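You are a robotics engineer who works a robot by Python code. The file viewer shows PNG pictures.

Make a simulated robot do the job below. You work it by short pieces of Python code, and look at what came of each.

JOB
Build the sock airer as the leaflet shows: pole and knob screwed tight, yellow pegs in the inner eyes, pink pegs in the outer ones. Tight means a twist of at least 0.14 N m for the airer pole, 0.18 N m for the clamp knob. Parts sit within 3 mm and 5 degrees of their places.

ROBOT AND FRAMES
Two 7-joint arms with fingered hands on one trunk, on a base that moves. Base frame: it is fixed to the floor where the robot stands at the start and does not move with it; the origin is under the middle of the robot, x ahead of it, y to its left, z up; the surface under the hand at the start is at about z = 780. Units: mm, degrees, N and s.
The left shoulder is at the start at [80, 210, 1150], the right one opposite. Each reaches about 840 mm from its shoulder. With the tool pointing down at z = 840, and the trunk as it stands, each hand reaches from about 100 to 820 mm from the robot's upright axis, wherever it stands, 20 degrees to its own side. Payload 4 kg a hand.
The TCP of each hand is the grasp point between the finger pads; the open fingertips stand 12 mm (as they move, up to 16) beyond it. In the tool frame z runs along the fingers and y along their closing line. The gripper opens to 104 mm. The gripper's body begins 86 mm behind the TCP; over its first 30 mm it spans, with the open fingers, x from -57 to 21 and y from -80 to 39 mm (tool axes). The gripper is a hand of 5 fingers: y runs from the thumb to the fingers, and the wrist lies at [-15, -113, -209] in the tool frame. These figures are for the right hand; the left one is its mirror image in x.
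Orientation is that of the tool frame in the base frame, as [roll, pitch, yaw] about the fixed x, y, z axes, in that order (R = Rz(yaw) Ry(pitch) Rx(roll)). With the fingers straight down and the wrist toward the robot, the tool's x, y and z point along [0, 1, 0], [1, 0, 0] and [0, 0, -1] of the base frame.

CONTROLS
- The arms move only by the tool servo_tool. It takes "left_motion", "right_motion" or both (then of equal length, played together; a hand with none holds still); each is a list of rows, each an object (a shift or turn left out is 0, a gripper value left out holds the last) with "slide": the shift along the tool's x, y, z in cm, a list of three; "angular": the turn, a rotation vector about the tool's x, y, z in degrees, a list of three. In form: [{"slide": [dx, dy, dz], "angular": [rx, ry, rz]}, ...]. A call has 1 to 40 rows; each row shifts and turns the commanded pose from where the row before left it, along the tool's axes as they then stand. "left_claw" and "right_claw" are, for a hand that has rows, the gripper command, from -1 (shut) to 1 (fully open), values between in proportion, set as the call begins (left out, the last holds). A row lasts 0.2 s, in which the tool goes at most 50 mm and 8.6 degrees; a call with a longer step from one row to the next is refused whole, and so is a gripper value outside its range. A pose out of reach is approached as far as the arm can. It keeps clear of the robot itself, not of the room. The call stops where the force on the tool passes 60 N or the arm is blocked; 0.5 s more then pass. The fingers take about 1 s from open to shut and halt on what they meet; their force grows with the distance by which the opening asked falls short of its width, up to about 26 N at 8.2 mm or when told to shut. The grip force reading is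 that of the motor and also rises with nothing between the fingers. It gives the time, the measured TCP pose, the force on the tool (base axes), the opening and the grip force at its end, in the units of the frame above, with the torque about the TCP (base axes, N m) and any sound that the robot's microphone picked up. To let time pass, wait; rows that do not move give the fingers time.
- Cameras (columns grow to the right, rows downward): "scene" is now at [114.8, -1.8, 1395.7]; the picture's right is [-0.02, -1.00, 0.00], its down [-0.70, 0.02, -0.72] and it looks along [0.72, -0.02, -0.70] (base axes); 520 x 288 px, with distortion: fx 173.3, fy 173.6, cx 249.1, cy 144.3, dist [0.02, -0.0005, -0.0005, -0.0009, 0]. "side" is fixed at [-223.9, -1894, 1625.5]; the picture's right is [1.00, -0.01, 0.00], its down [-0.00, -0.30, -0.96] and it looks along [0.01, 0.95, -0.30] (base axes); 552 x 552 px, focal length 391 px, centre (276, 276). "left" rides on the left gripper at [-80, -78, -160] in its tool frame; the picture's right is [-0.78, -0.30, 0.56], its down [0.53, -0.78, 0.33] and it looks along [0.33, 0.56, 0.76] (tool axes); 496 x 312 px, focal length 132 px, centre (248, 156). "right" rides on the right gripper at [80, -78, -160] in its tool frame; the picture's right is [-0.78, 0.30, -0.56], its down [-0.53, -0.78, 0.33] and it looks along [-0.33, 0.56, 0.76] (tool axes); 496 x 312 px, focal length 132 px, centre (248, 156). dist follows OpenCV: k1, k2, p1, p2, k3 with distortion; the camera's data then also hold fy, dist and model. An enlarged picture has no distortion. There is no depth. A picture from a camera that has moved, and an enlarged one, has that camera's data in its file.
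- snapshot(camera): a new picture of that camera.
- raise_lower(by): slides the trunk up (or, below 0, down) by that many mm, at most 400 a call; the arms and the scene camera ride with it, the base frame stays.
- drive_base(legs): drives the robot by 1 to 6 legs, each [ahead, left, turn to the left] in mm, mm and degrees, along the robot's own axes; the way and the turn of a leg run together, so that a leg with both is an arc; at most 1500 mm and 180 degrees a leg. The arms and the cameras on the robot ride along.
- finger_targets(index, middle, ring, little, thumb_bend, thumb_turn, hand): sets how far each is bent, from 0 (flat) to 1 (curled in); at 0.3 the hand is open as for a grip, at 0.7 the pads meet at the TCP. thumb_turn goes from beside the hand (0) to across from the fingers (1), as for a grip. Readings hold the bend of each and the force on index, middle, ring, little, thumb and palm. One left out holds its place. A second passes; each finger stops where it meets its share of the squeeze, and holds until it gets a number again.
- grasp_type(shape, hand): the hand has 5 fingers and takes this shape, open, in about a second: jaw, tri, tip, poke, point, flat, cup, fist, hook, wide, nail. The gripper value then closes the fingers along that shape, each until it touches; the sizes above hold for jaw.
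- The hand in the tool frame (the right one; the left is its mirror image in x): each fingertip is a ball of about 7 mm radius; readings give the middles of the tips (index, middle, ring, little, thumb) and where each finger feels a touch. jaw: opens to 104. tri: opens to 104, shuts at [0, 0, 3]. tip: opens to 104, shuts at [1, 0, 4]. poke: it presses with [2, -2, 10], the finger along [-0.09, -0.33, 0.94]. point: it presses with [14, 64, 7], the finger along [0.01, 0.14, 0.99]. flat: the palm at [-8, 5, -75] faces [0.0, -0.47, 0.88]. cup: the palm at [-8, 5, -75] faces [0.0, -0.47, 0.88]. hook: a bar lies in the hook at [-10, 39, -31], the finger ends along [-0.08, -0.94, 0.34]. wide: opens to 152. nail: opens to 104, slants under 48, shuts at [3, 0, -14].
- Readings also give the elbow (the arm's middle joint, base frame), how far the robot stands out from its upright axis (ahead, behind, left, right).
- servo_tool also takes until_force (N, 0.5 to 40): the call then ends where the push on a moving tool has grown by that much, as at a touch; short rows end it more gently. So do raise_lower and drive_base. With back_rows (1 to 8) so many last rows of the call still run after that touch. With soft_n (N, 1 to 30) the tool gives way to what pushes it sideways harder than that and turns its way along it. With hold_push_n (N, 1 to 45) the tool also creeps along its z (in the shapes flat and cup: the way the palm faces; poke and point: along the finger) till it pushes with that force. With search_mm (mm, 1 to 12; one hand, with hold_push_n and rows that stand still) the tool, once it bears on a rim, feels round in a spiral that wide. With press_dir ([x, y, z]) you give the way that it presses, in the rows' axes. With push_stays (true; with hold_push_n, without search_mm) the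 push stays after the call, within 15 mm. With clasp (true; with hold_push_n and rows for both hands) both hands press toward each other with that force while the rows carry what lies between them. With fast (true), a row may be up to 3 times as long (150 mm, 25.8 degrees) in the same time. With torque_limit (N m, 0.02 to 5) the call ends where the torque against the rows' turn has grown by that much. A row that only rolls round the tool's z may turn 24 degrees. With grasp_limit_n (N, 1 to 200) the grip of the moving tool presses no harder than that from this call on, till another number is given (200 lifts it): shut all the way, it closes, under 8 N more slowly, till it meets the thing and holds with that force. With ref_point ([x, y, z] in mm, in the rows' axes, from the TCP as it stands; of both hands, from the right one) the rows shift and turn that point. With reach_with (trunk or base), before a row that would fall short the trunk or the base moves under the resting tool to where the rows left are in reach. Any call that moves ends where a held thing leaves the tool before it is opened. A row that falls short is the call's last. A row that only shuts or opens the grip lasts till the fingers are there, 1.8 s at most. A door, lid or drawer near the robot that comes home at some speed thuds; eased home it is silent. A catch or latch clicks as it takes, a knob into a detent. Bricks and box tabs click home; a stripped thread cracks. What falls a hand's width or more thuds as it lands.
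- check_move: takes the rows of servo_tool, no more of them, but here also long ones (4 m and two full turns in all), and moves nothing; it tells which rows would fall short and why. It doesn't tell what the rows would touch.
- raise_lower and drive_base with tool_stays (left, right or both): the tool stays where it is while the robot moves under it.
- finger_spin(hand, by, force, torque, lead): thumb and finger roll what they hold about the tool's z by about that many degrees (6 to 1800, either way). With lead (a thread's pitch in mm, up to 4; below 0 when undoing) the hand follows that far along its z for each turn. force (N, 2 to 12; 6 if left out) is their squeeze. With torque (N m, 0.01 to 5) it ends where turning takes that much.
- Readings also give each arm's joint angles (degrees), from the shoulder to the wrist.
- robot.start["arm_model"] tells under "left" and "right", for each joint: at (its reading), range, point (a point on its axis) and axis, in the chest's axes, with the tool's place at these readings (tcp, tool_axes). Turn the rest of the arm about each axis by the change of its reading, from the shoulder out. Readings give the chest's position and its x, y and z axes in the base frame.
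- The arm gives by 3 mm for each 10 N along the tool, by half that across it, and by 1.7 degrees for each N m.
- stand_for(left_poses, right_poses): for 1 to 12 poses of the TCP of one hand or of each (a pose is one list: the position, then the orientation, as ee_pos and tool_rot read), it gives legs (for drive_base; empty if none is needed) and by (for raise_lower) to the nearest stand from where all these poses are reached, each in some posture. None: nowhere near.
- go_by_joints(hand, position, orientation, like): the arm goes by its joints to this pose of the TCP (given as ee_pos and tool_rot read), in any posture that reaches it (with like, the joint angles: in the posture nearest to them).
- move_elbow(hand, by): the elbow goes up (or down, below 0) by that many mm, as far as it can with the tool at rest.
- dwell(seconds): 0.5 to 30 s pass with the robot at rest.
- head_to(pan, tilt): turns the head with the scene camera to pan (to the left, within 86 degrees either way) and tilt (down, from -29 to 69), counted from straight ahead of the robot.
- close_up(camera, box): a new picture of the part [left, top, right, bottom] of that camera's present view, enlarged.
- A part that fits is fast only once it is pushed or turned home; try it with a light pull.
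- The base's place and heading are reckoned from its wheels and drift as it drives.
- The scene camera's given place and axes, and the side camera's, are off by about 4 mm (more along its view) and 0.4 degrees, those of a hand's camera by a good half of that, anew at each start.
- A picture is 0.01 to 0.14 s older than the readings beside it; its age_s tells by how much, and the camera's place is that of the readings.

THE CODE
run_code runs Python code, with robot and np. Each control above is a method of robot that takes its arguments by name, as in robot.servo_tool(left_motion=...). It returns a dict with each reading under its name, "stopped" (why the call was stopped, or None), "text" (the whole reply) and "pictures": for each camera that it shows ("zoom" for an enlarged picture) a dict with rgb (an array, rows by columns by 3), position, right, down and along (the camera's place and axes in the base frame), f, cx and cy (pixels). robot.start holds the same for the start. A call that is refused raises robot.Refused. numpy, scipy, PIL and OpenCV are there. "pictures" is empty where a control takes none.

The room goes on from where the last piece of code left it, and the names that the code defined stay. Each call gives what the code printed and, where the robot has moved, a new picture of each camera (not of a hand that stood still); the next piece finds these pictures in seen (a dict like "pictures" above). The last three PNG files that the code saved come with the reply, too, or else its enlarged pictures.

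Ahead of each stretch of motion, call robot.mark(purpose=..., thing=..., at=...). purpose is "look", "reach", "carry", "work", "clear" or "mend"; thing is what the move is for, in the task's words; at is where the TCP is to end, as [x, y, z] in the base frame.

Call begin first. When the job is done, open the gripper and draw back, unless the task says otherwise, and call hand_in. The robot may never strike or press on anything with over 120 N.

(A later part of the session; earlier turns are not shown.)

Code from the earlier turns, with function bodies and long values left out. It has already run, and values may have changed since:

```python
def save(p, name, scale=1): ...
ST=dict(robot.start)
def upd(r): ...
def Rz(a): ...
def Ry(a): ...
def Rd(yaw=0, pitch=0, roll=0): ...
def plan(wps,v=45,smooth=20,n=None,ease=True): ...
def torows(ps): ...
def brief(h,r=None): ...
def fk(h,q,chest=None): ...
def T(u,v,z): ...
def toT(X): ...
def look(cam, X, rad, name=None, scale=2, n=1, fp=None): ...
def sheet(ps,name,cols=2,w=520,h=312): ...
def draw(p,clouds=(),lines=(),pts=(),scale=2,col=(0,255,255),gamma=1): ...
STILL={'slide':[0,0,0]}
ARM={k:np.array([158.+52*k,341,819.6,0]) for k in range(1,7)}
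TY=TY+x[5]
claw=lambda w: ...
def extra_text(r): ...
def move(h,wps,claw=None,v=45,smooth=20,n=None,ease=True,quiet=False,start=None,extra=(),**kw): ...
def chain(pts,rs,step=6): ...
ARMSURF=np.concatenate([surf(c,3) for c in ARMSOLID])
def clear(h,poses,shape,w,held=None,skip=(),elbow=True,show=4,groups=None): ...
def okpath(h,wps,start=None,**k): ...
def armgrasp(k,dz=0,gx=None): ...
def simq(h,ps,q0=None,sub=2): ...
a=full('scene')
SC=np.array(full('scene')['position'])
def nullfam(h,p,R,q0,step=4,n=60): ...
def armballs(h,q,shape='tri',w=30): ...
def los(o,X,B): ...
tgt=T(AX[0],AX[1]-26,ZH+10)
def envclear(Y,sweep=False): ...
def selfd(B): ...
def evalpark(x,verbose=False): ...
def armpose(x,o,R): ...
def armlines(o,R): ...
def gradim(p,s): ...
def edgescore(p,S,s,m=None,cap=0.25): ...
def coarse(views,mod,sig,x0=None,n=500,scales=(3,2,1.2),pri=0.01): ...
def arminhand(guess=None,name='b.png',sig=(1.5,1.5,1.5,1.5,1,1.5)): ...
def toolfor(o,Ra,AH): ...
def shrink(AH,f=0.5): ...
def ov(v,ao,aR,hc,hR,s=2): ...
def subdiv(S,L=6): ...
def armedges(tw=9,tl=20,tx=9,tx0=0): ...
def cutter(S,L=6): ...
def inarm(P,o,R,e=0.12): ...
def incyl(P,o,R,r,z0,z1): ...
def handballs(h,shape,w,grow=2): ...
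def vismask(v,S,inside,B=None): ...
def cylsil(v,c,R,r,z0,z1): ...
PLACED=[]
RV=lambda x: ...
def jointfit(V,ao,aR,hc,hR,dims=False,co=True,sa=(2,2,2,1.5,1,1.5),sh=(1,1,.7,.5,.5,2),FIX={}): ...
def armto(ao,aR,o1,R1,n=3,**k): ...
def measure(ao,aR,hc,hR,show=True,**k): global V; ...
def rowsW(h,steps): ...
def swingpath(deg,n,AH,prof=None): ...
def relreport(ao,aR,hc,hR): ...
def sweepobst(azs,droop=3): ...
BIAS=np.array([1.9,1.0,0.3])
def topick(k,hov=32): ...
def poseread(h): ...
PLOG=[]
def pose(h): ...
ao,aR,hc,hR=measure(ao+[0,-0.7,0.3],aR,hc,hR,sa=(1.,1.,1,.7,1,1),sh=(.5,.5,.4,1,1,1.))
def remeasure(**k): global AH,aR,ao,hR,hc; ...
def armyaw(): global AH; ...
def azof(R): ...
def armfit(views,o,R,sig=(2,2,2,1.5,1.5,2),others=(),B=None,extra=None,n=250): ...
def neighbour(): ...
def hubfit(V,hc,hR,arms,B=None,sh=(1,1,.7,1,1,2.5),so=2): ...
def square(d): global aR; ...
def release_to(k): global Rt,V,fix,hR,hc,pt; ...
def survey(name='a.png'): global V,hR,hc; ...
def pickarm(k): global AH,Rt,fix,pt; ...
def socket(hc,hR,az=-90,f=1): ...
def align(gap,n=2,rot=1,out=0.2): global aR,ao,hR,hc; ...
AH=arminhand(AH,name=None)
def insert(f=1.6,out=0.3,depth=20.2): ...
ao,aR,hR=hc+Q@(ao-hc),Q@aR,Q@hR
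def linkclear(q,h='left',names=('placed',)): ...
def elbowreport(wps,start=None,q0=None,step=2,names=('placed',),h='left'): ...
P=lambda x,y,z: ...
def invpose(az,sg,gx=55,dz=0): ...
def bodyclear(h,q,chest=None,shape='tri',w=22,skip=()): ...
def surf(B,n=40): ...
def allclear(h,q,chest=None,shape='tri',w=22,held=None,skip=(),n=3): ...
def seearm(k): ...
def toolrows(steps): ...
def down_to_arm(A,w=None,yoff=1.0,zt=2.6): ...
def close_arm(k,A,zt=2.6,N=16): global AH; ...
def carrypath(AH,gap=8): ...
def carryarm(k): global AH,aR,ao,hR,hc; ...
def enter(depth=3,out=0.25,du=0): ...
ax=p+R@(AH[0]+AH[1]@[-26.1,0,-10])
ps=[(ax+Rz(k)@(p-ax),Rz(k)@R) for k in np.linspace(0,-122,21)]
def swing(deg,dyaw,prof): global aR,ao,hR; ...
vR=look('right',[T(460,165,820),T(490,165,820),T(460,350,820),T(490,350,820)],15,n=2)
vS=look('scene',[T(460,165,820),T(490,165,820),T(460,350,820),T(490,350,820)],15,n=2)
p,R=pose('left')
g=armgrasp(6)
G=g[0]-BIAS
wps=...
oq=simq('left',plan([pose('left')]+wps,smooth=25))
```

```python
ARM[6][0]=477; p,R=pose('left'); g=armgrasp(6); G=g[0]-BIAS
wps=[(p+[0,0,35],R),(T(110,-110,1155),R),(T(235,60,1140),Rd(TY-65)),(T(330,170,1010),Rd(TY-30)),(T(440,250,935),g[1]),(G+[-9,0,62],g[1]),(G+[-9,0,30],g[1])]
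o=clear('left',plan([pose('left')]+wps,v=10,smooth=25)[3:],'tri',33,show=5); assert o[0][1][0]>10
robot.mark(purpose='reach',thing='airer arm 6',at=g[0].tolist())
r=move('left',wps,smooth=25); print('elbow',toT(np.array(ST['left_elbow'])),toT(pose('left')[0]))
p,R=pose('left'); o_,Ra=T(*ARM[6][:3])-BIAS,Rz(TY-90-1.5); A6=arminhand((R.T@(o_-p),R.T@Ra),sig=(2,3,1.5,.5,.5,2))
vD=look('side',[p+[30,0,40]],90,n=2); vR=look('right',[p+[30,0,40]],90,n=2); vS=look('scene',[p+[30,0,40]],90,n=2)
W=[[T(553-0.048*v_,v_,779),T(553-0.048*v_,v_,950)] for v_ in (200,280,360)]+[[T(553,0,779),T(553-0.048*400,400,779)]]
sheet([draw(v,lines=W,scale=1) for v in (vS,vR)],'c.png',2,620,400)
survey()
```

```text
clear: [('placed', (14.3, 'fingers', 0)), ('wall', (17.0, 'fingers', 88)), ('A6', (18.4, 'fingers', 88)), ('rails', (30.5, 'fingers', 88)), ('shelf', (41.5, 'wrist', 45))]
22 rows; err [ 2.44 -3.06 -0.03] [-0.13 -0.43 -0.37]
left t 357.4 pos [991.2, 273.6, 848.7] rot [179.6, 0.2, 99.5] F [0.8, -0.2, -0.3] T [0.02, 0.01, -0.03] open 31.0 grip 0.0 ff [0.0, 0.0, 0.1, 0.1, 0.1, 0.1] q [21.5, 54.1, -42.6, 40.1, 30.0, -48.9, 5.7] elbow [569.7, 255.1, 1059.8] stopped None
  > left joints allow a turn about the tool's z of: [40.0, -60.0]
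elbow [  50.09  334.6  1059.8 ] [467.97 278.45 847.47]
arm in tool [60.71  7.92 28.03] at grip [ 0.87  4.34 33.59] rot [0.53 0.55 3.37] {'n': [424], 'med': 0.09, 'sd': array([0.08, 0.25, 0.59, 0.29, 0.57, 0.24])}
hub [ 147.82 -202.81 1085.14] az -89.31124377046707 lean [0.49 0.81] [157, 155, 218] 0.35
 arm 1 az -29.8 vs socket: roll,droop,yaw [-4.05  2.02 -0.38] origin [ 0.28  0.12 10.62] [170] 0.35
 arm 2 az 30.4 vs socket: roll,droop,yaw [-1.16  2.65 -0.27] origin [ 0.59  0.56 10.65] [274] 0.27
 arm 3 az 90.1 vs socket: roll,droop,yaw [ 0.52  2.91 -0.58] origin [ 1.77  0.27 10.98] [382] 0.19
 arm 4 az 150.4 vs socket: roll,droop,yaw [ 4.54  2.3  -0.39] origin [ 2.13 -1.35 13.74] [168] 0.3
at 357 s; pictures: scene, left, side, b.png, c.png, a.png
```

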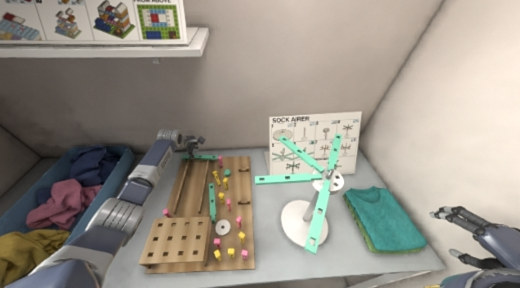

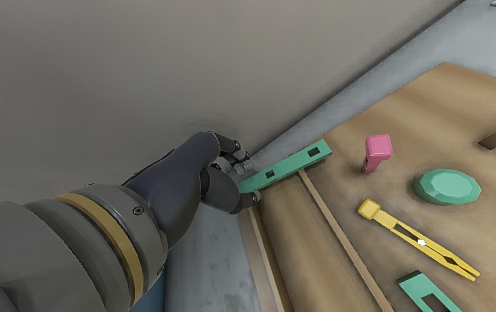

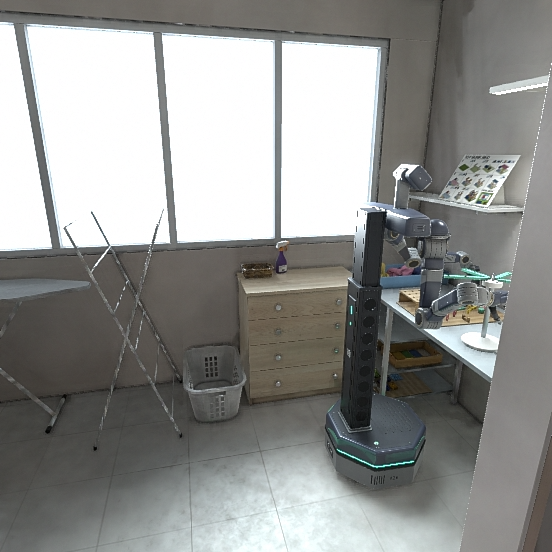

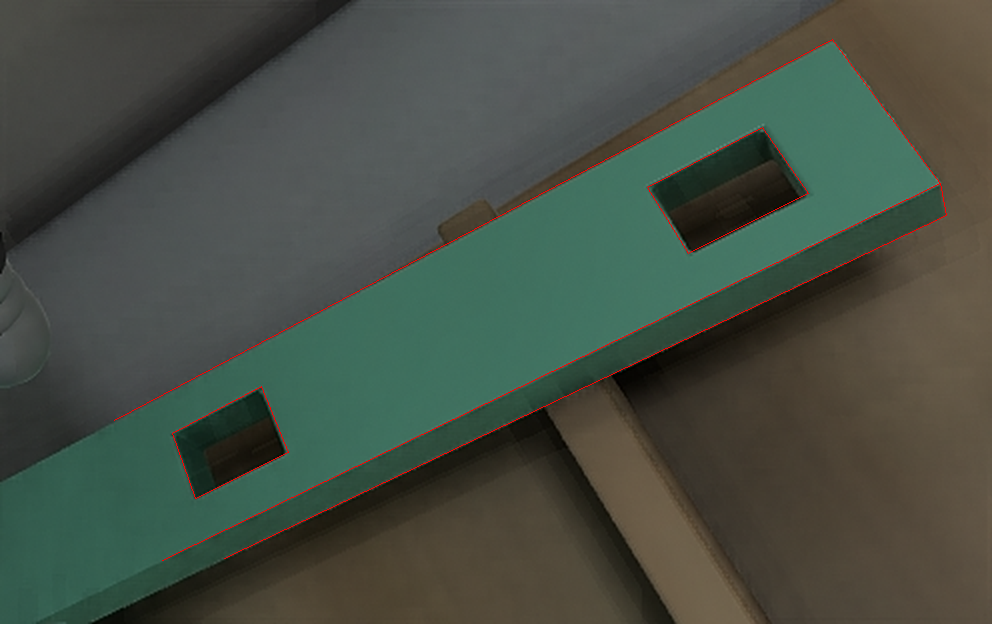

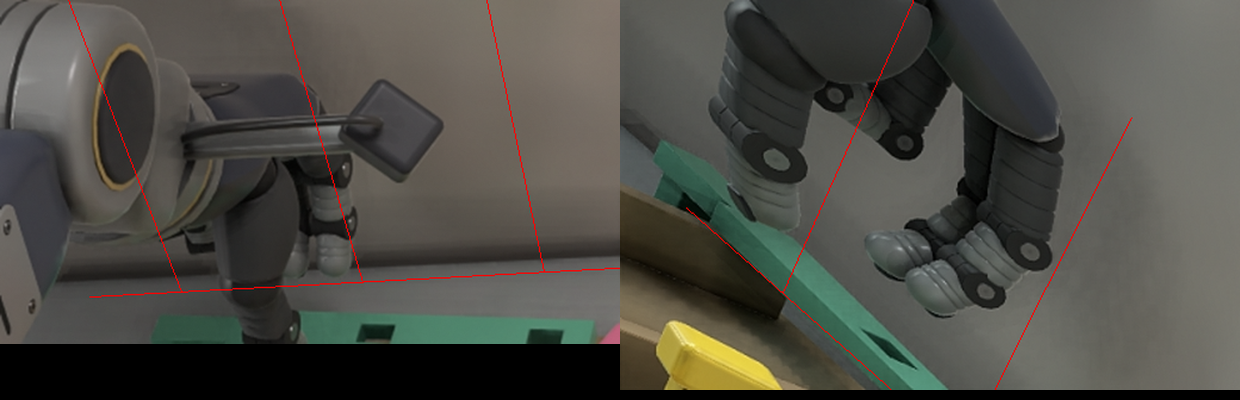

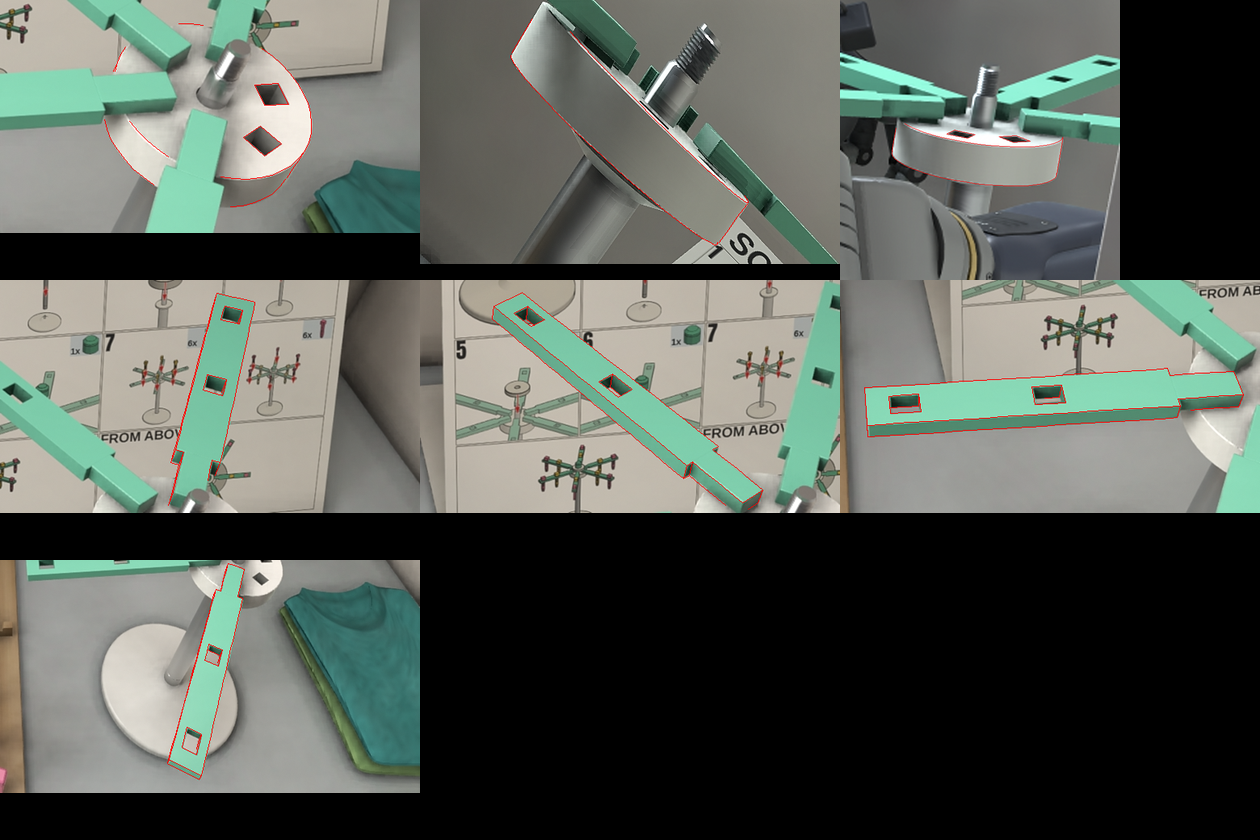

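```python
A6=down_to_arm(A6,None,yoff=1.2)
c=A6[0]+A6[1]@[60,0,-5]; assert abs(c[2]-2.6)<2.5 and max(ST['left_finger forces'])<1
close_arm(6,A6)
```

```text
to go (tool) [ 0.87  3.14 30.99]
left t 358.7 pos [994.7, 275.4, 818.8] rot [179.6, 0.2, 99.5] F [0.2, 0.1, -0.1] T [0.03, 0.04, 0.01] open 31.0 grip 0.1 ff [0.1, 0.0, 0.1, 0.0, 0.0, 0.0] q [18.7, 54.3, -41.6, 32.4, 31.3, -43.0, 3.4] elbow [578.7, 244.1, 1059.7] stopped None
arm in tool [60.37  3.31 -1.47] at grip [ 0.52 -0.21  4.  ] rot [0.64 0.46 3.3 ] {'n': [419], 'med': 0.08, 'sd': array([0.09, 0.26, 0.56, 0.28, 0.53, 0.25])}
left t 360.0 pos [996.0, 275.0, 816.4] rot [179.6, 0.2, 99.5] F [0.5, -0.1, 0.2] T [0.03, -0.02, 0.01] open 18.7 grip 16.1 ff [6.6, 7.2, 0.1, 0.1, 13.8, 0.1] q [18.4, 54.5, -41.6, 31.7, 31.5, -42.5, 3.2] elbow [584.2, 245.0, 1060.0] stopped None
[[-8.0, 11.3, 4.5], [8.3, 10.6, 4.0], None, None, [-0.7, -11.3, 3.2]]
arm in tool [61.1   0.63 -4.42] at grip [ 1.18 -0.22  1.33] rot [1.92 0.73 0.65] {'n': [405], 'med': 0.07, 'sd': array([0.1 , 0.29, 0.61, 0.29, 0.56, 0.28])}
at 360 s; pictures: scene, left, side, b.png
```

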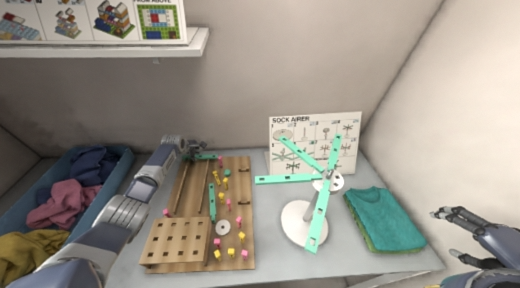

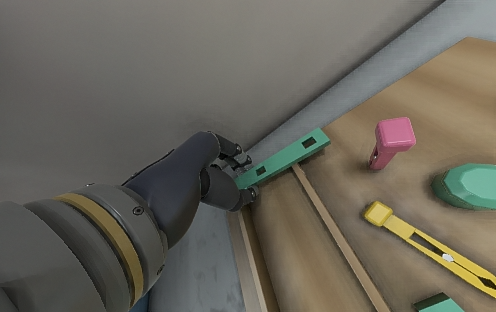

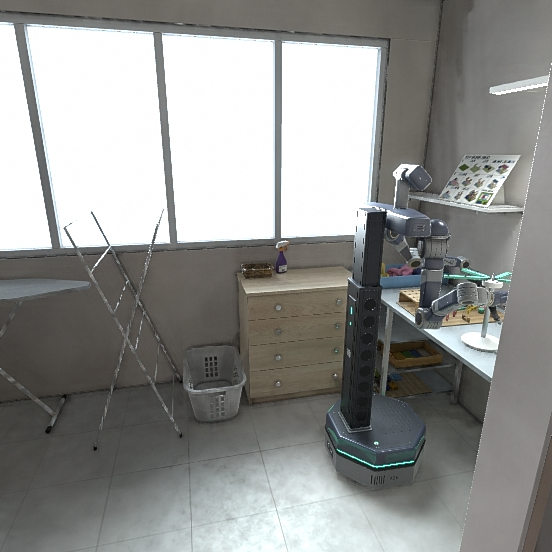

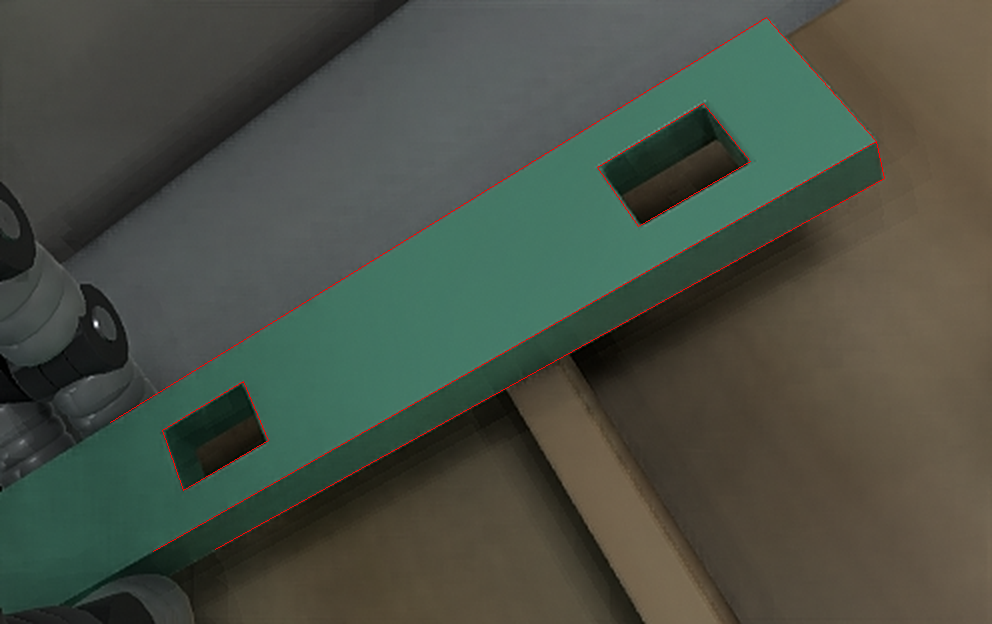

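```python
r=upd(robot.servo_tool(left_motion=[STILL]+toolrows([(0,0,-1.1)]),left_claw=claw(26))); brief('left')
A6=arminhand((AH[0]+[0,0,1.5],AH[1]),sig=(1.2,1.2,1.2,1,.7,1))
c=A6[0]+A6[1]@[60,0,-5]; assert 2<c[2]<4.3
close_arm(6,A6,zt=c[2])
```

```text
left t 361.3 pos [995.1, 274.6, 819.3] rot [179.6, 0.2, 99.5] F [-0.7, -0.4, -0.1] T [-0.01, 0.02, 0.03] open 25.4 grip 0.1 ff [0.0, 0.1, 0.1, 0.1, 0.1, 0.1] q [18.5, 54.5, -41.6, 32.1, 31.3, -42.9, 3.3] elbow [580.2, 244.3, 1058.2] stopped None
arm in tool [61.38  1.31 -2.15] at grip [ 1.47 -0.4   3.56] rot [0.52 0.69 1.58] {'n': [414], 'med': 0.09, 'sd': array([0.1 , 0.29, 0.58, 0.29, 0.55, 0.27])}
left t 362.8 pos [995.0, 274.6, 819.1] rot [179.6, 0.1, 99.5] F [-0.1, 0.4, -0.2] T [0.02, -0.03, -0.01] open 16.6 grip 15.4 ff [7.0, 8.6, 0.0, 0.0, 15.6, 0.0] q [18.5, 54.5, -41.6, 32.1, 31.3, -42.8, 3.4] elbow [580.2, 244.3, 1058.2] stopped None
[[-8.5, 10.1, 3.5], [8.3, 9.1, 4.2], None, None, [-0.2, -12.0, 2.5]]
arm in tool [60.83 -0.49 -2.23] at grip [ 0.89 -0.97  3.41] rot [0.82 0.61 0.39] {'n': [405], 'med': 0.09, 'sd': array([0.11, 0.3 , 0.63, 0.29, 0.58, 0.28])}
at 363 s; pictures: scene, side, b.png
```

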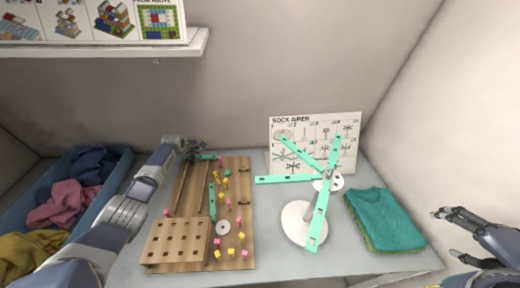

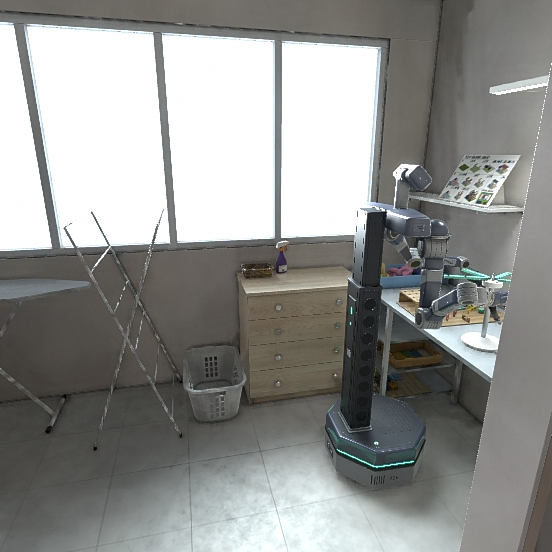

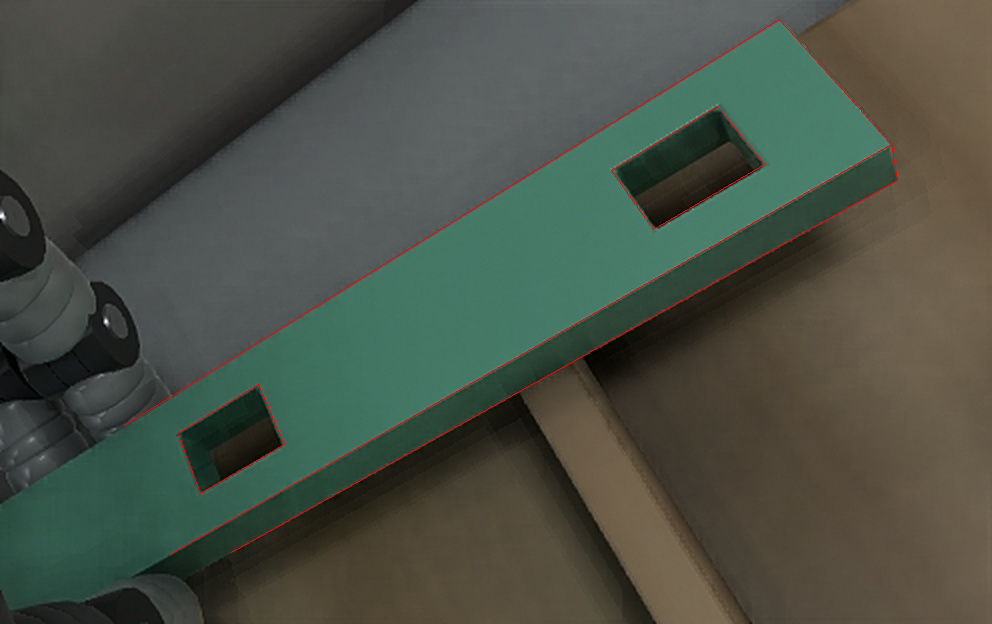

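```python
PLACED[3]=(socket(hc,hR,150)[0]+[0,0,10.6],socket(hc,hR,150)[1]@Ry(2.3)); sweepobst([azof(R) for o,R in PLACED])
wps=carrypath(AH); held=ARMSURF@AH[1].T+AH[0]
o=clear('left',plan([pose('left')]+wps,v=8,smooth=25)[4:],'tri',20,held=held,show=6,skip=('rails',)); print(okpath('left',wps,smooth=25))
oq=elbowreport(wps,step=3); print(np.round(oq[-1][0]),los(SC,tgt,armballs('left',oq[-1][0]))); save(a,'a.png',0.3)
```

```text
clear: [('hub', (7.8, 'held', 113)), ('placed', (8.9, 'held', 111)), ('pole', (13.0, 'held', 111)), ('wall', (15.8, 'fingers', 0)), ('table', (27.8, 'held', 0)), ('P5', (27.9, 'held', 4))]
(True, 23, 'every row is in reach')
0 [471. 280. 832.] [ 20.  54. -42.  36.  31. -46.   4.] [  58.  326. 1059.] 262 [283, 278, 273, 266, 258, 248, 237, 224]
3 [427. 277. 939.] [ 29.  52. -43.  65.  27. -69.  11.] [  35.  357. 1052.] 271 [289, 286, 281, 275, 267, 258, 247, 233]
6 [ 343.  229. 1024.] [ 32.  51. -44.  92.  25. -91.  21.] [  24.  362. 1045.] 241 [247, 247, 246, 244, 239, 232, 223, 212]
9 [ 258.  172. 1104.] [  25.   57.  -41.  110.   29. -114.   35.] [  58.  347. 1072.] 231 [246, 246, 242, 235]
12 [ 211.   67. 1146.] [  17.   82.  -59.  109.   51. -115.   70.] [ 118.  338. 1195.] 222 [235, 235, 232, 226]
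15 [ 191.  -60. 1161.] [  -5.   91.  -65.   93.   51. -115.   83.] [ 141.  223. 1244.] 183 [232, 222, 208, 192]
18 [ 184. -190. 1162.] [ -28.   95.  -70.   66.   47. -108.   83.] [ 113.  107. 1267.] 148 [220, 201, 181, 159, 136, 114, 93]
21 [ 153. -287. 1137.] [ -48.   95.  -75.   41.   44. -100.   82.] [  53.   22. 1269.] 139 [191, 181, 163, 146, 131, 119, 109, 103]
[ -48.   94.  -75.   42.   43. -100.   84.] -26.182836588513275
at 363 s; pictures: scene, side, a.png
```

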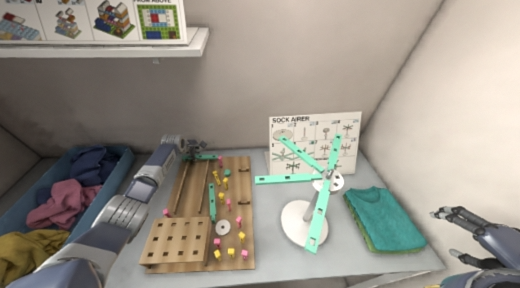

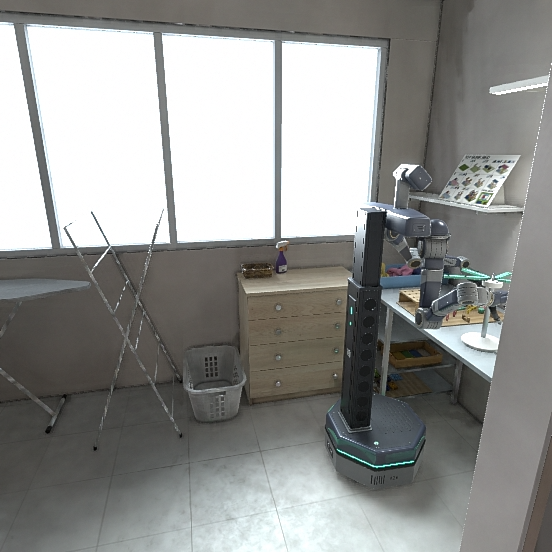

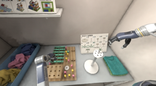

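```python
An=(AH[0]+[0,0,.3],AH[1]); wps=carrypath(An)
robot.mark(purpose='carry',thing='airer arm 6 into its hub socket',at=(wps[-1][0]-[0,0,28]).tolist())
r=move('left',wps,smooth=25); assert not r['stopped']; print(toT(np.array(ST['left_elbow'])))
AH=arminhand(AH,name=None,sig=(1.5,1.5,1.5,1.5,3,2)); p,R=pose('left'); ao,aR=p+R@AH[0]+[3,-1.2,-.8],R@AH[1]
X=[hc,ao+aR@[35,0,0],hc-[0,0,15]]; V={c:look(c,X,42,n=2) for c in ('scene','right','side','left')}
sheet([ov(v,ao,aR,hc,hR,1) for v in V.values()],'a.png',2,640,400)
```

```text
23 rows; err [4.49 0.07 1.75] [0.05 0.33 0.14]
left t 368.6 pos [777.2, -339.1, 1124.8] rot [180.0, 1.3, 101.1] F [0.7, -0.1, -0.1] T [-0.05, 0.01, -0.02] open 16.6 grip 16.3 ff [7.0, 8.0, 0.1, 0.0, 15.1, 0.0] q [-47.6, 98.2, -85.5, 41.1, 54.7, -96.6, 85.9] elbow [624.1, -47.5, 1287.5] stopped None
  > left joints allow a turn about the tool's z of: [130.0, -20.0]
[  51.82   27.15 1287.5 ]
arm in tool [60.46 -0.18 -1.35] at grip [ 0.45 -0.72  3.5 ] rot [ 1.09 -0.14  0.43] {'n': [412], 'med': 0.25, 'sd': array([0.09, 0.32, 0.65, 0.32, 0.58, 0.28])}
at 369 s; pictures: scene, left, side, a.png
```

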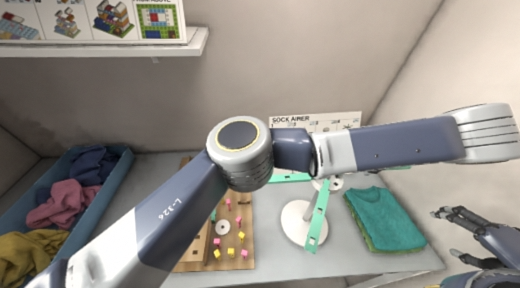

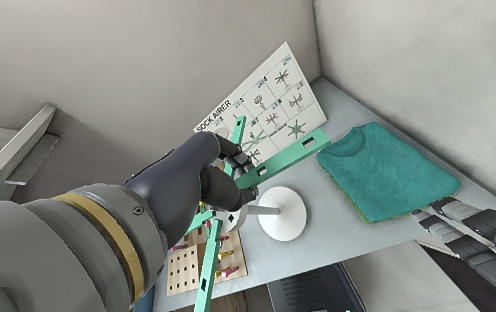

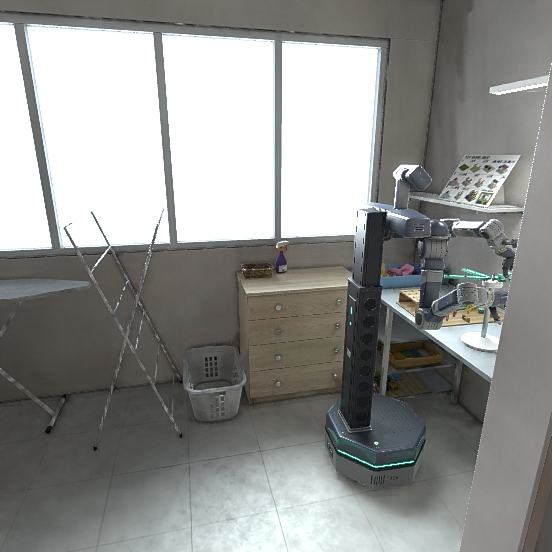

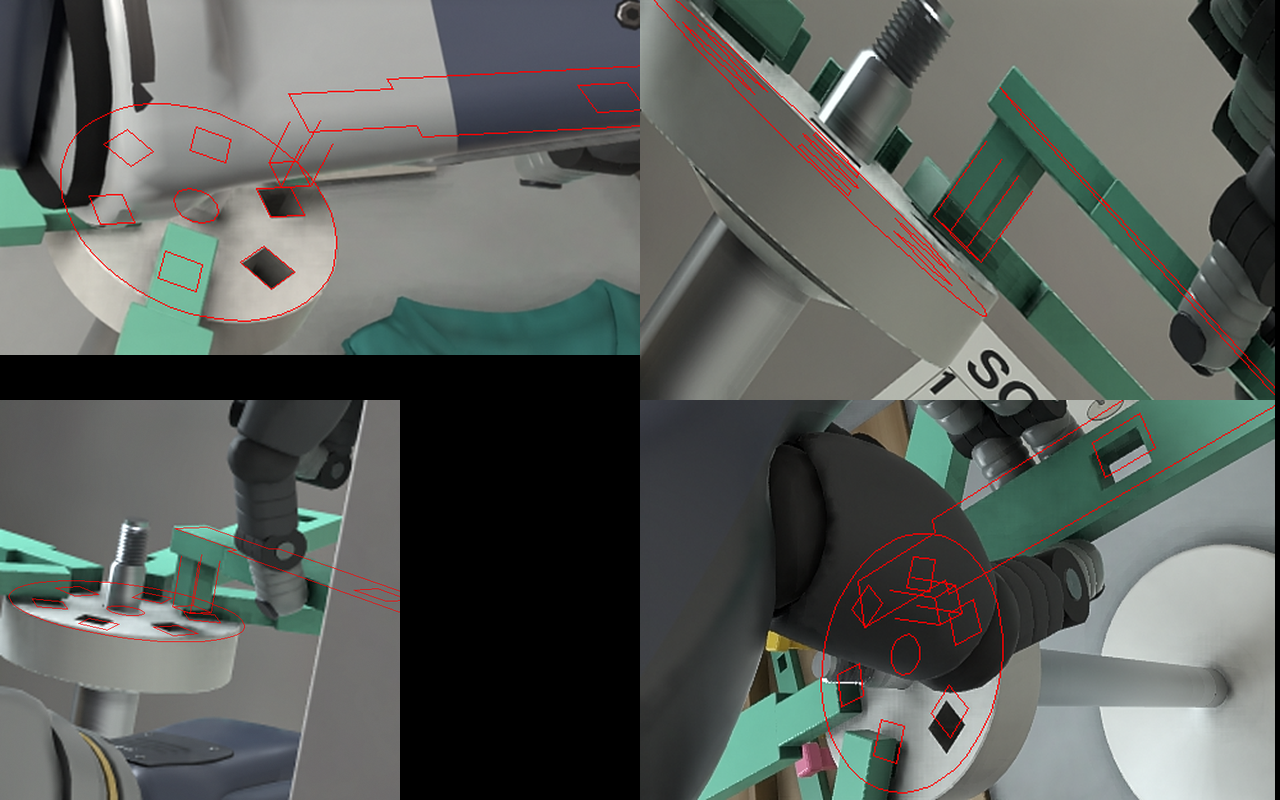

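```python
p,R=pose('left'); q=np.array(ST['left_joint angles'],float); s,Rs=socket(hc,hR); ten=ao+aR@[0,0,-30]
B0=armballs('left',q); print('now: tenon end',los(SC,ten,B0),'socket',los(SC,s,B0))
for F in nullfam('left',p-[0,0,8],R,q,step=6,n=14)[::2]:
    B=armballs('left',F); print(np.round(F),np.round(toT(fk('left',F)[2][3])),round(los(SC,s,B),1),round(los(SC,s+[0,0,20],B),1))
save(a,'a.png',0.3)
```

```text
now: tenon end -19.778973626805005 socket -16.161581026583733
[ -56.  115. -143.   41.  109.  -77.   89.] [  -4.   21. 1387.] -14.0 -18.5
[ -54.  113. -134.   41.  101.  -79.   90.] [  10.   24. 1377.] -10.9 -15.2
[ -52.  111. -126.   41.   94.  -82.   90.] [  22.   27. 1365.] -8.2 -12.4
[ -50.  109. -118.   41.   86.  -85.   90.] [  32.   29. 1350.] -7.4 -12.9
[ -49.  106. -110.   41.   78.  -88.   90.] [  41.   30. 1335.] -8.8 -14.1
[ -48.  103. -102.   41.   70.  -91.   89.] [  47.   30. 1318.] -11.0 -16.1
[-48. 100. -94.  41.  63. -93.  88.] [  52.   28. 1301.] -14.2 -18.9
[-48.  97. -86.  41.  54. -96.  86.] [  54.   26. 1283.] -18.4 -22.6
[-48.  95. -78.  41.  46. -98.  84.] [  53.   23. 1265.] -23.5 -27.9
[ -49.   92.  -70.   41.   38. -100.   82.] [  50.   19. 1248.] -29.3 -34.2
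[ -50.   89.  -62.   41.   30. -102.   80.] [  44.   15. 1231.] -35.6 -40.8
[ -52.   87.  -55.   41.   22. -103.   77.] [  37.    9. 1216.] -41.3 -46.5
[ -53.   85.  -47.   41.   14. -104.   74.] [  28.    3. 1203.] -44.3 -46.9
[ -55.   83.  -39.   41.    5. -104.   71.] [  17.   -3. 1191.] -41.5 -40.9
[ -58.   81.  -31.   41.   -3. -104.   68.] [   4.   -9. 1181.] -34.7 -33.0
at 369 s; pictures: a.png
```

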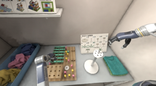

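```python
robot.mark(purpose='look',thing='see the tenon of arm 6 over its socket',at=pose('left')[0].tolist())
r=upd(robot.move_elbow(hand='left',by=50)); brief('left'); extra_text(r)
_hb=handballs
def handballs(h,shape,w,grow=2):
    B=_hb(h,shape,w,grow); pts=fk(h,ST[h+'_joint angles'])[2]; return np.vstack([B,np.array(chain([pts[5],pts[3],pts[1]],[48-15,62-15,55-15],15))])
remeasure(sh=(.4,.4,.4,.5,.5,.6))
```

```text
left t 369.5 pos [777.7, -339.5, 1124.6] rot [-180.0, 1.3, 101.3] F [-0.4, -0.5, -0.3] T [-0.01, -0.03, -0.02] open 16.3 grip 16.4 ff [6.3, 8.0, 0.0, 0.0, 14.3, 0.0] q [-47.7, 100.2, -91.5, 40.8, 60.7, -94.6, 87.2] elbow [623.7, -41.9, 1299.6] stopped None
  > left hand out of reach, approached as far as the arm can: row 1
arm in tool [60.78  0.67 -1.76] at grip [ 0.82 -0.33  3.68] rot [0.97 0.43 0.87] {'n': [405], 'med': 0.24, 'sd': array([0.09, 0.32, 0.66, 0.32, 0.54, 0.26])}
[110, 350, 324, 141] 0.35 [ 2.73  3.02  5.21 -0.11 -0.97  0.05  3.35  8.78 -1.39 -0.17 -0.01 -0.83 -3.41  1.72  1.76  0.06  0.23 -0.94]
tenon end - socket (u,v,z) [ 5.77 -0.71  8.6 ] arm roll,droop,yaw [-0.23 -0.04  0.97] hub [ 147.79 -202.82 1085.13] socket az -89.2 lean [0.46 0.87]
at 370 s; pictures: scene, side, a.png
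```

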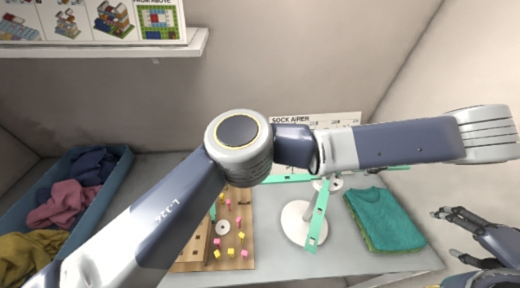

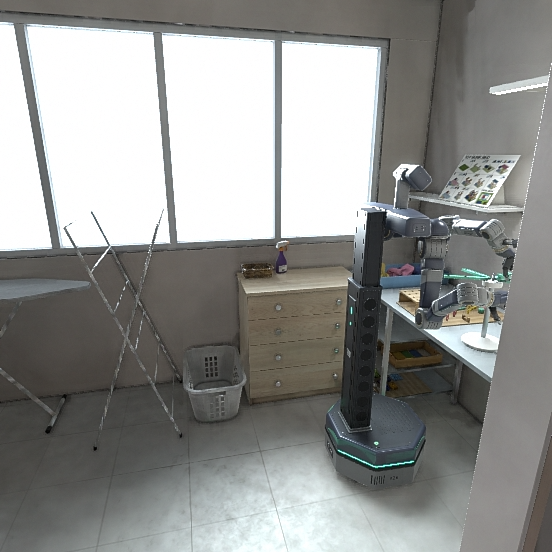

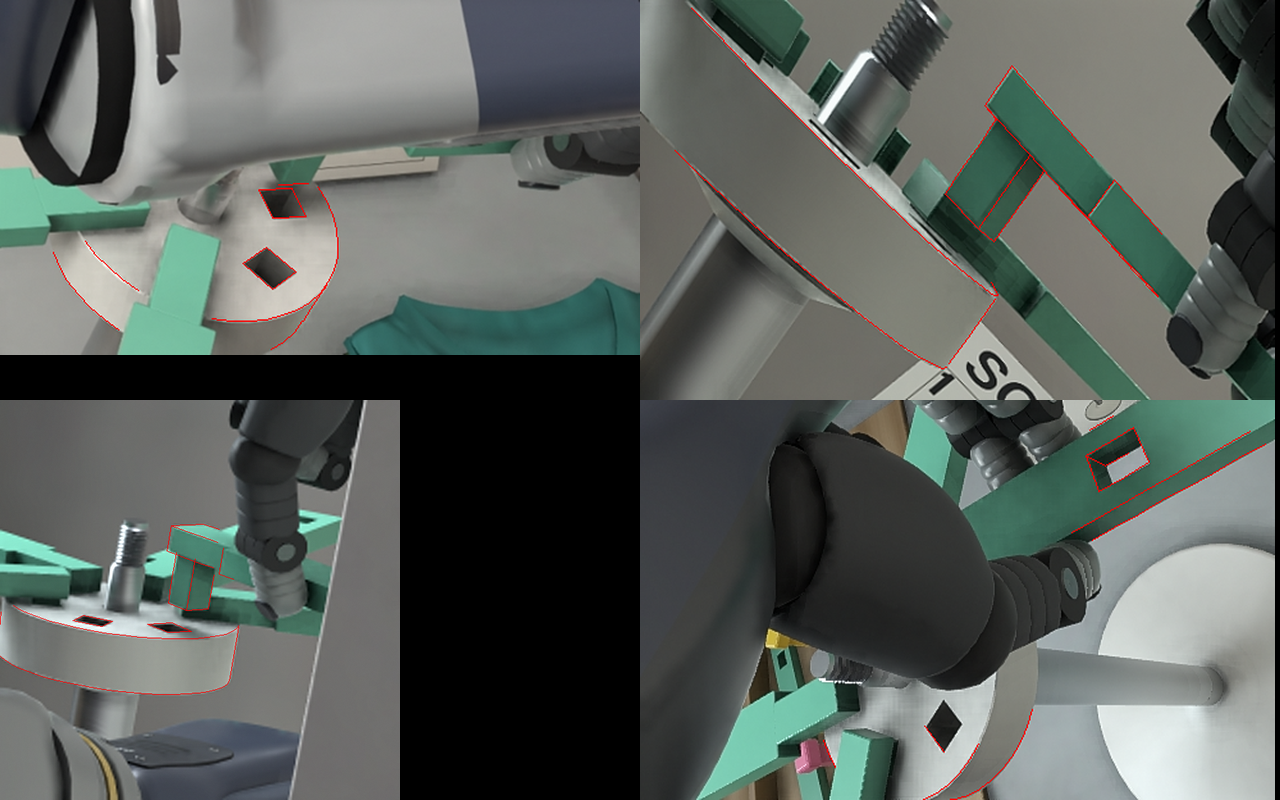

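```python
def handballs(h,shape,w,grow=2):
    B=_hb(h,shape,w,grow); pts=fk(h,ST[h+'_joint angles'])[2]; return np.vstack([B,np.array(chain([pts[5],pts[3],pts[1]],[48-19,62-19,55-19],15))])
robot.mark(purpose='carry',thing='airer arm 6 into its hub socket',at=(pose('left')[0]-[5,0,29]).tolist())
align(2.5,3,rot=0.8)
```

```text
left t 370.6 pos [769.0, -339.5, 1118.7] rot [179.5, 1.3, 100.4] F [-0.1, -0.4, -0.6] T [-0.01, -0.01, -0.02] open 16.2 grip 16.1 ff [6.2, 8.0, 0.0, 0.0, 14.4, 0.1] q [-46.9, 99.7, -91.5, 44.0, 60.1, -94.8, 88.7] elbow [628.3, -42.9, 1298.4] stopped None
  > left joints allow a turn about the tool's z of: [130.0, -10.0]
cmd tenon [-5.75  0.55 -6.1 ] [ 0.18  0.03 -0.77]
[153, 333, 297, 124] 0.32 [ 2.27  2.61  5.13 -0.37 -0.62  0.39 -0.8   2.26  0.98  0.11  0.06 -0.66 -2.88  1.8   0.71 -0.02 -0.51  0.12]
tenon end - socket (u,v,z) [-0.76  1.21  2.49] arm roll,droop,yaw [-0.83  0.3  -1.18] hub [ 147.9  -202.81 1085.12] socket az -89.1 lean [0.32 0.76]
at 371 s; pictures: scene, left, side, a.png
```

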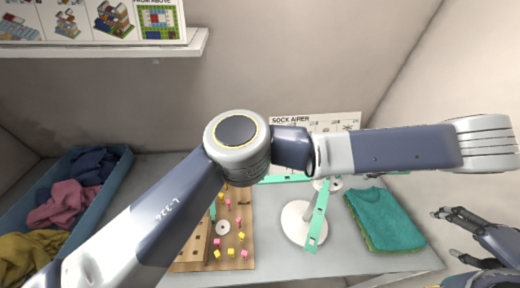

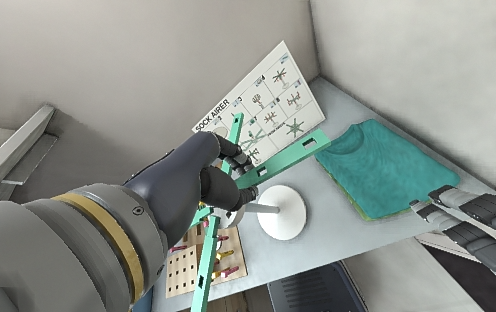

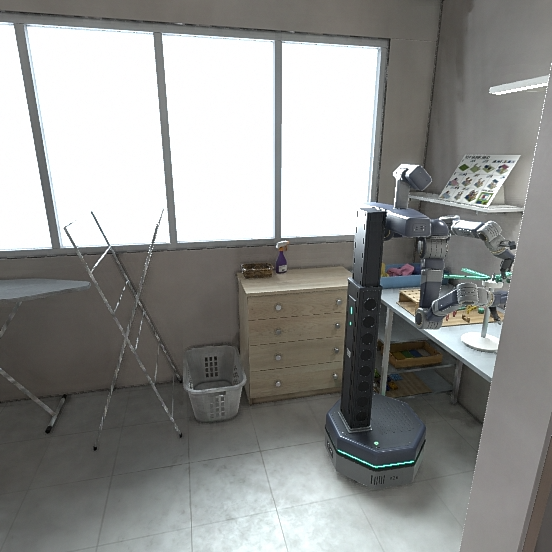

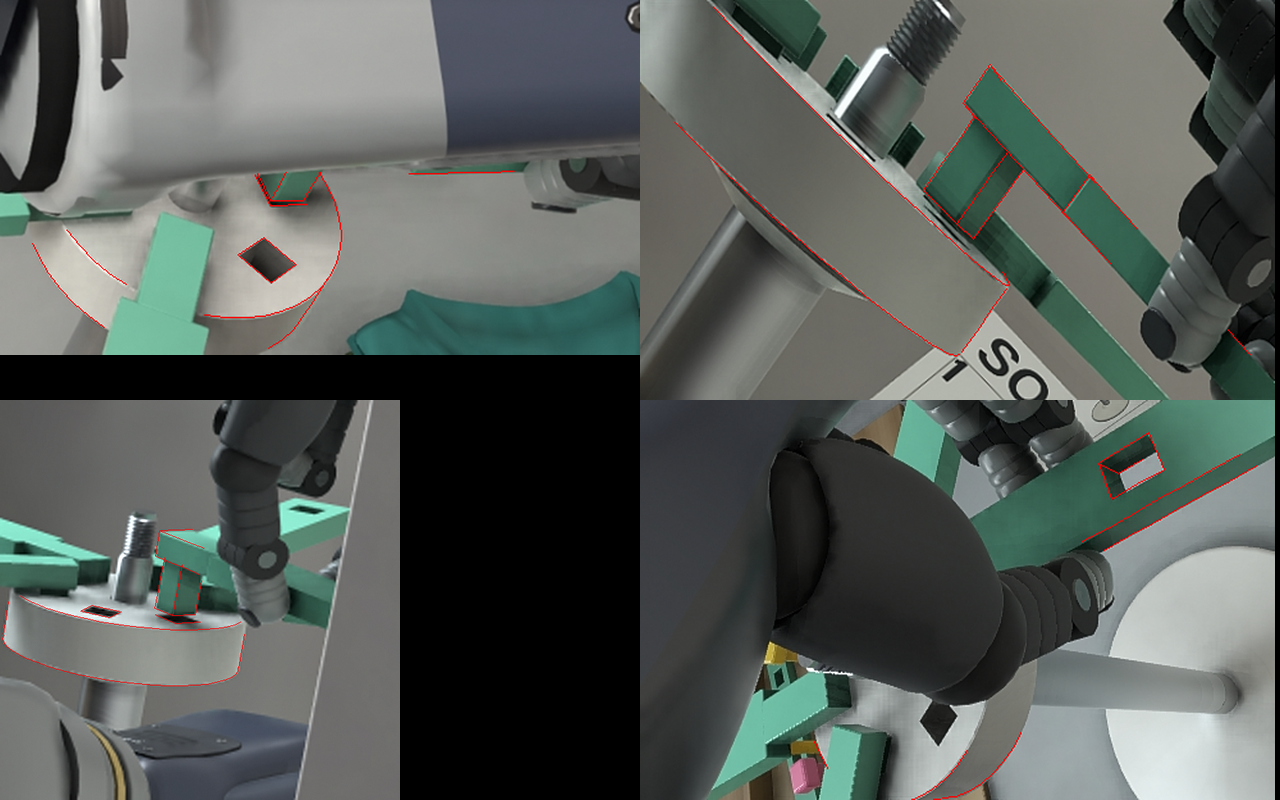

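```python
align(1.6,2,rot=0.6)
```

```text
left t 371.5 pos [770.7, -342.4, 1118.2] rot [179.1, 1.5, 101.1] F [1.1, -0.4, -0.9] T [0.02, 0.04, 0.01] open 16.2 grip 15.9 ff [6.3, 8.0, 0.0, 0.0, 14.4, 0.0] q [-47.6, 99.5, -91.7, 43.0, 59.6, -94.8, 89.2] elbow [622.7, -45.3, 1298.0] stopped None
  > left joints allow a turn about the tool's z of: [130.0, -10.0]
cmd tenon [ 0.77 -1.39 -0.88] [ 0.5  -0.18  0.71]
[117, 333, 318, 121] 0.38 [ 2.77  3.    4.81 -0.88 -0.23  0.11 -1.31  1.18  1.35  0.    0.08 -0.21 -3.44 -1.96  2.6   0.76 -0.3   0.57]
tenon end - socket (u,v,z) [-1.37 -2.11  1.96] arm roll,droop,yaw [-0.31  0.41 -0.43] hub [ 147.79 -202.73 1085.08] socket az -89.1 lean [0.31 0.74]
at 371 s; pictures: scene, side, a.png
```

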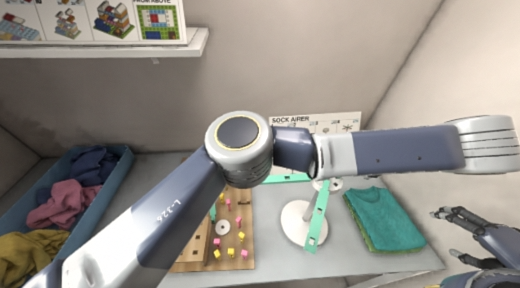

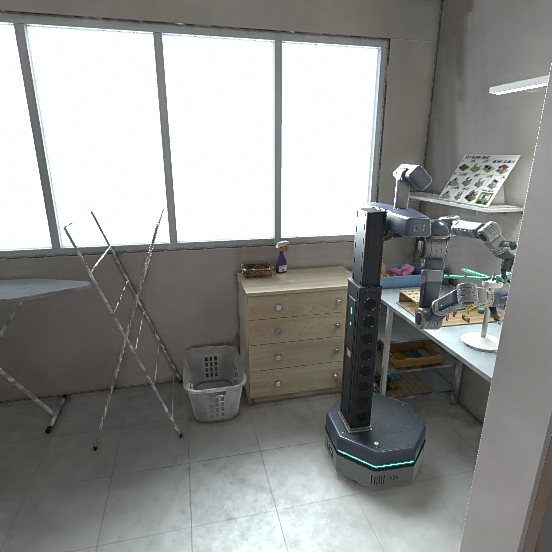

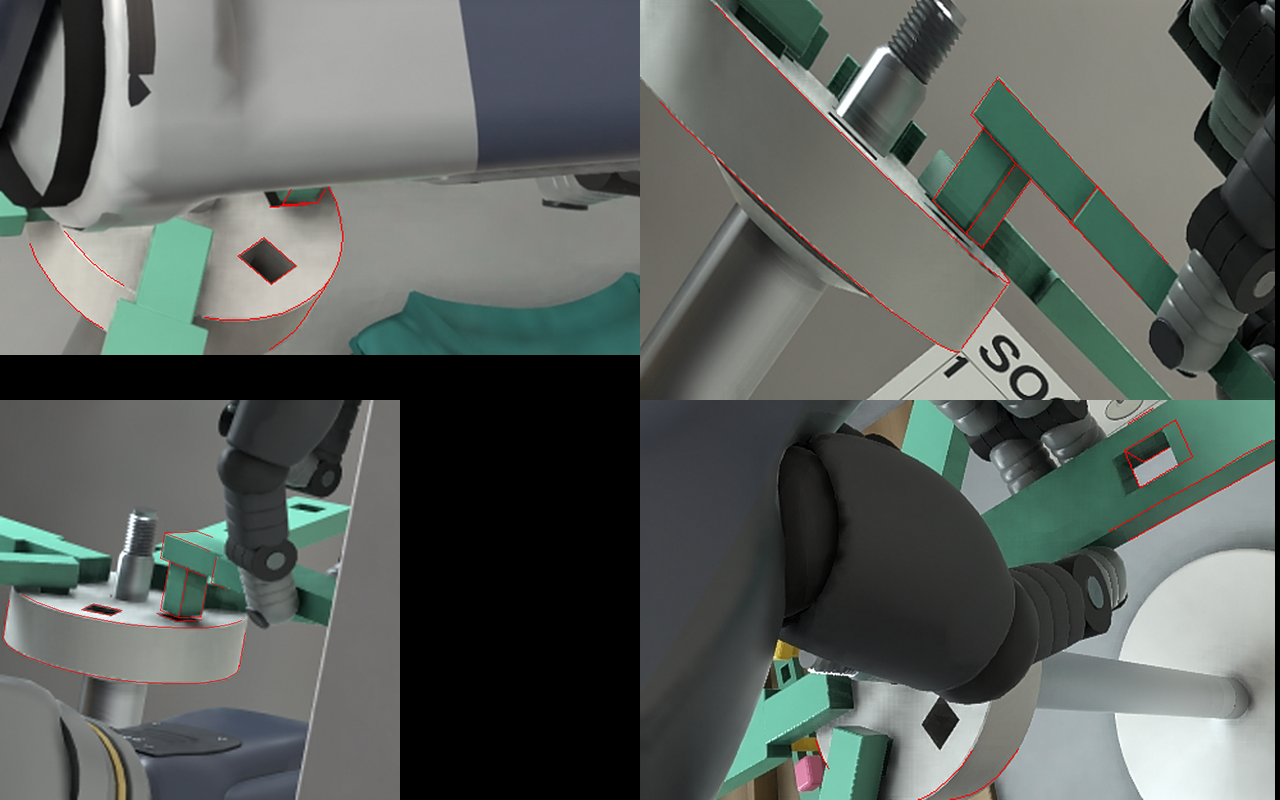

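```python
remeasure(sh=(.3,.3,.3,.3,.3,.3)); print(PLOG[-3:])
s,Rs=socket(hc,hR); v=look('scene',s,14,n=4); ov(v,ao,aR,hc,hR,2).save('b.png')
```

```text
arm in tool [60.51  0.92 -1.66] at grip [ 0.55 -0.14  3.73] rot [0.97 0.38 0.93] {'n': [414], 'med': 0.22, 'sd': array([0.09, 0.32, 0.65, 0.31, 0.51, 0.25])}
[119, 343, 316, 118] 0.36 [ 3.27  3.4   4.92 -0.53 -0.44  0.01 -0.79  2.05  1.09  0.02  0.06 -0.35 -3.32 -1.89  2.29  0.97  0.03  0.05]
tenon end - socket (u,v,z) [-0.88 -1.84  2.24] arm roll,droop,yaw [0.41 0.25 0.07] hub [ 147.74 -202.82 1085.05] socket az -89.1 lean [0.38 0.74]
[('left', 369.5, array([ 0.77,  1.45, -0.93]), array([-1.06, -0.41, -1.25])), ('left', 370.6, array([-0.9 ,  0.66,  0.29]), array([-1.43, -0.93,  0.28])), ('left', 371.5, array([0.8 , 1.2 , 0.29]), array([-0.17,  0.32, -0.05]))]
at 371 s; pictures: a.png, b.png
```

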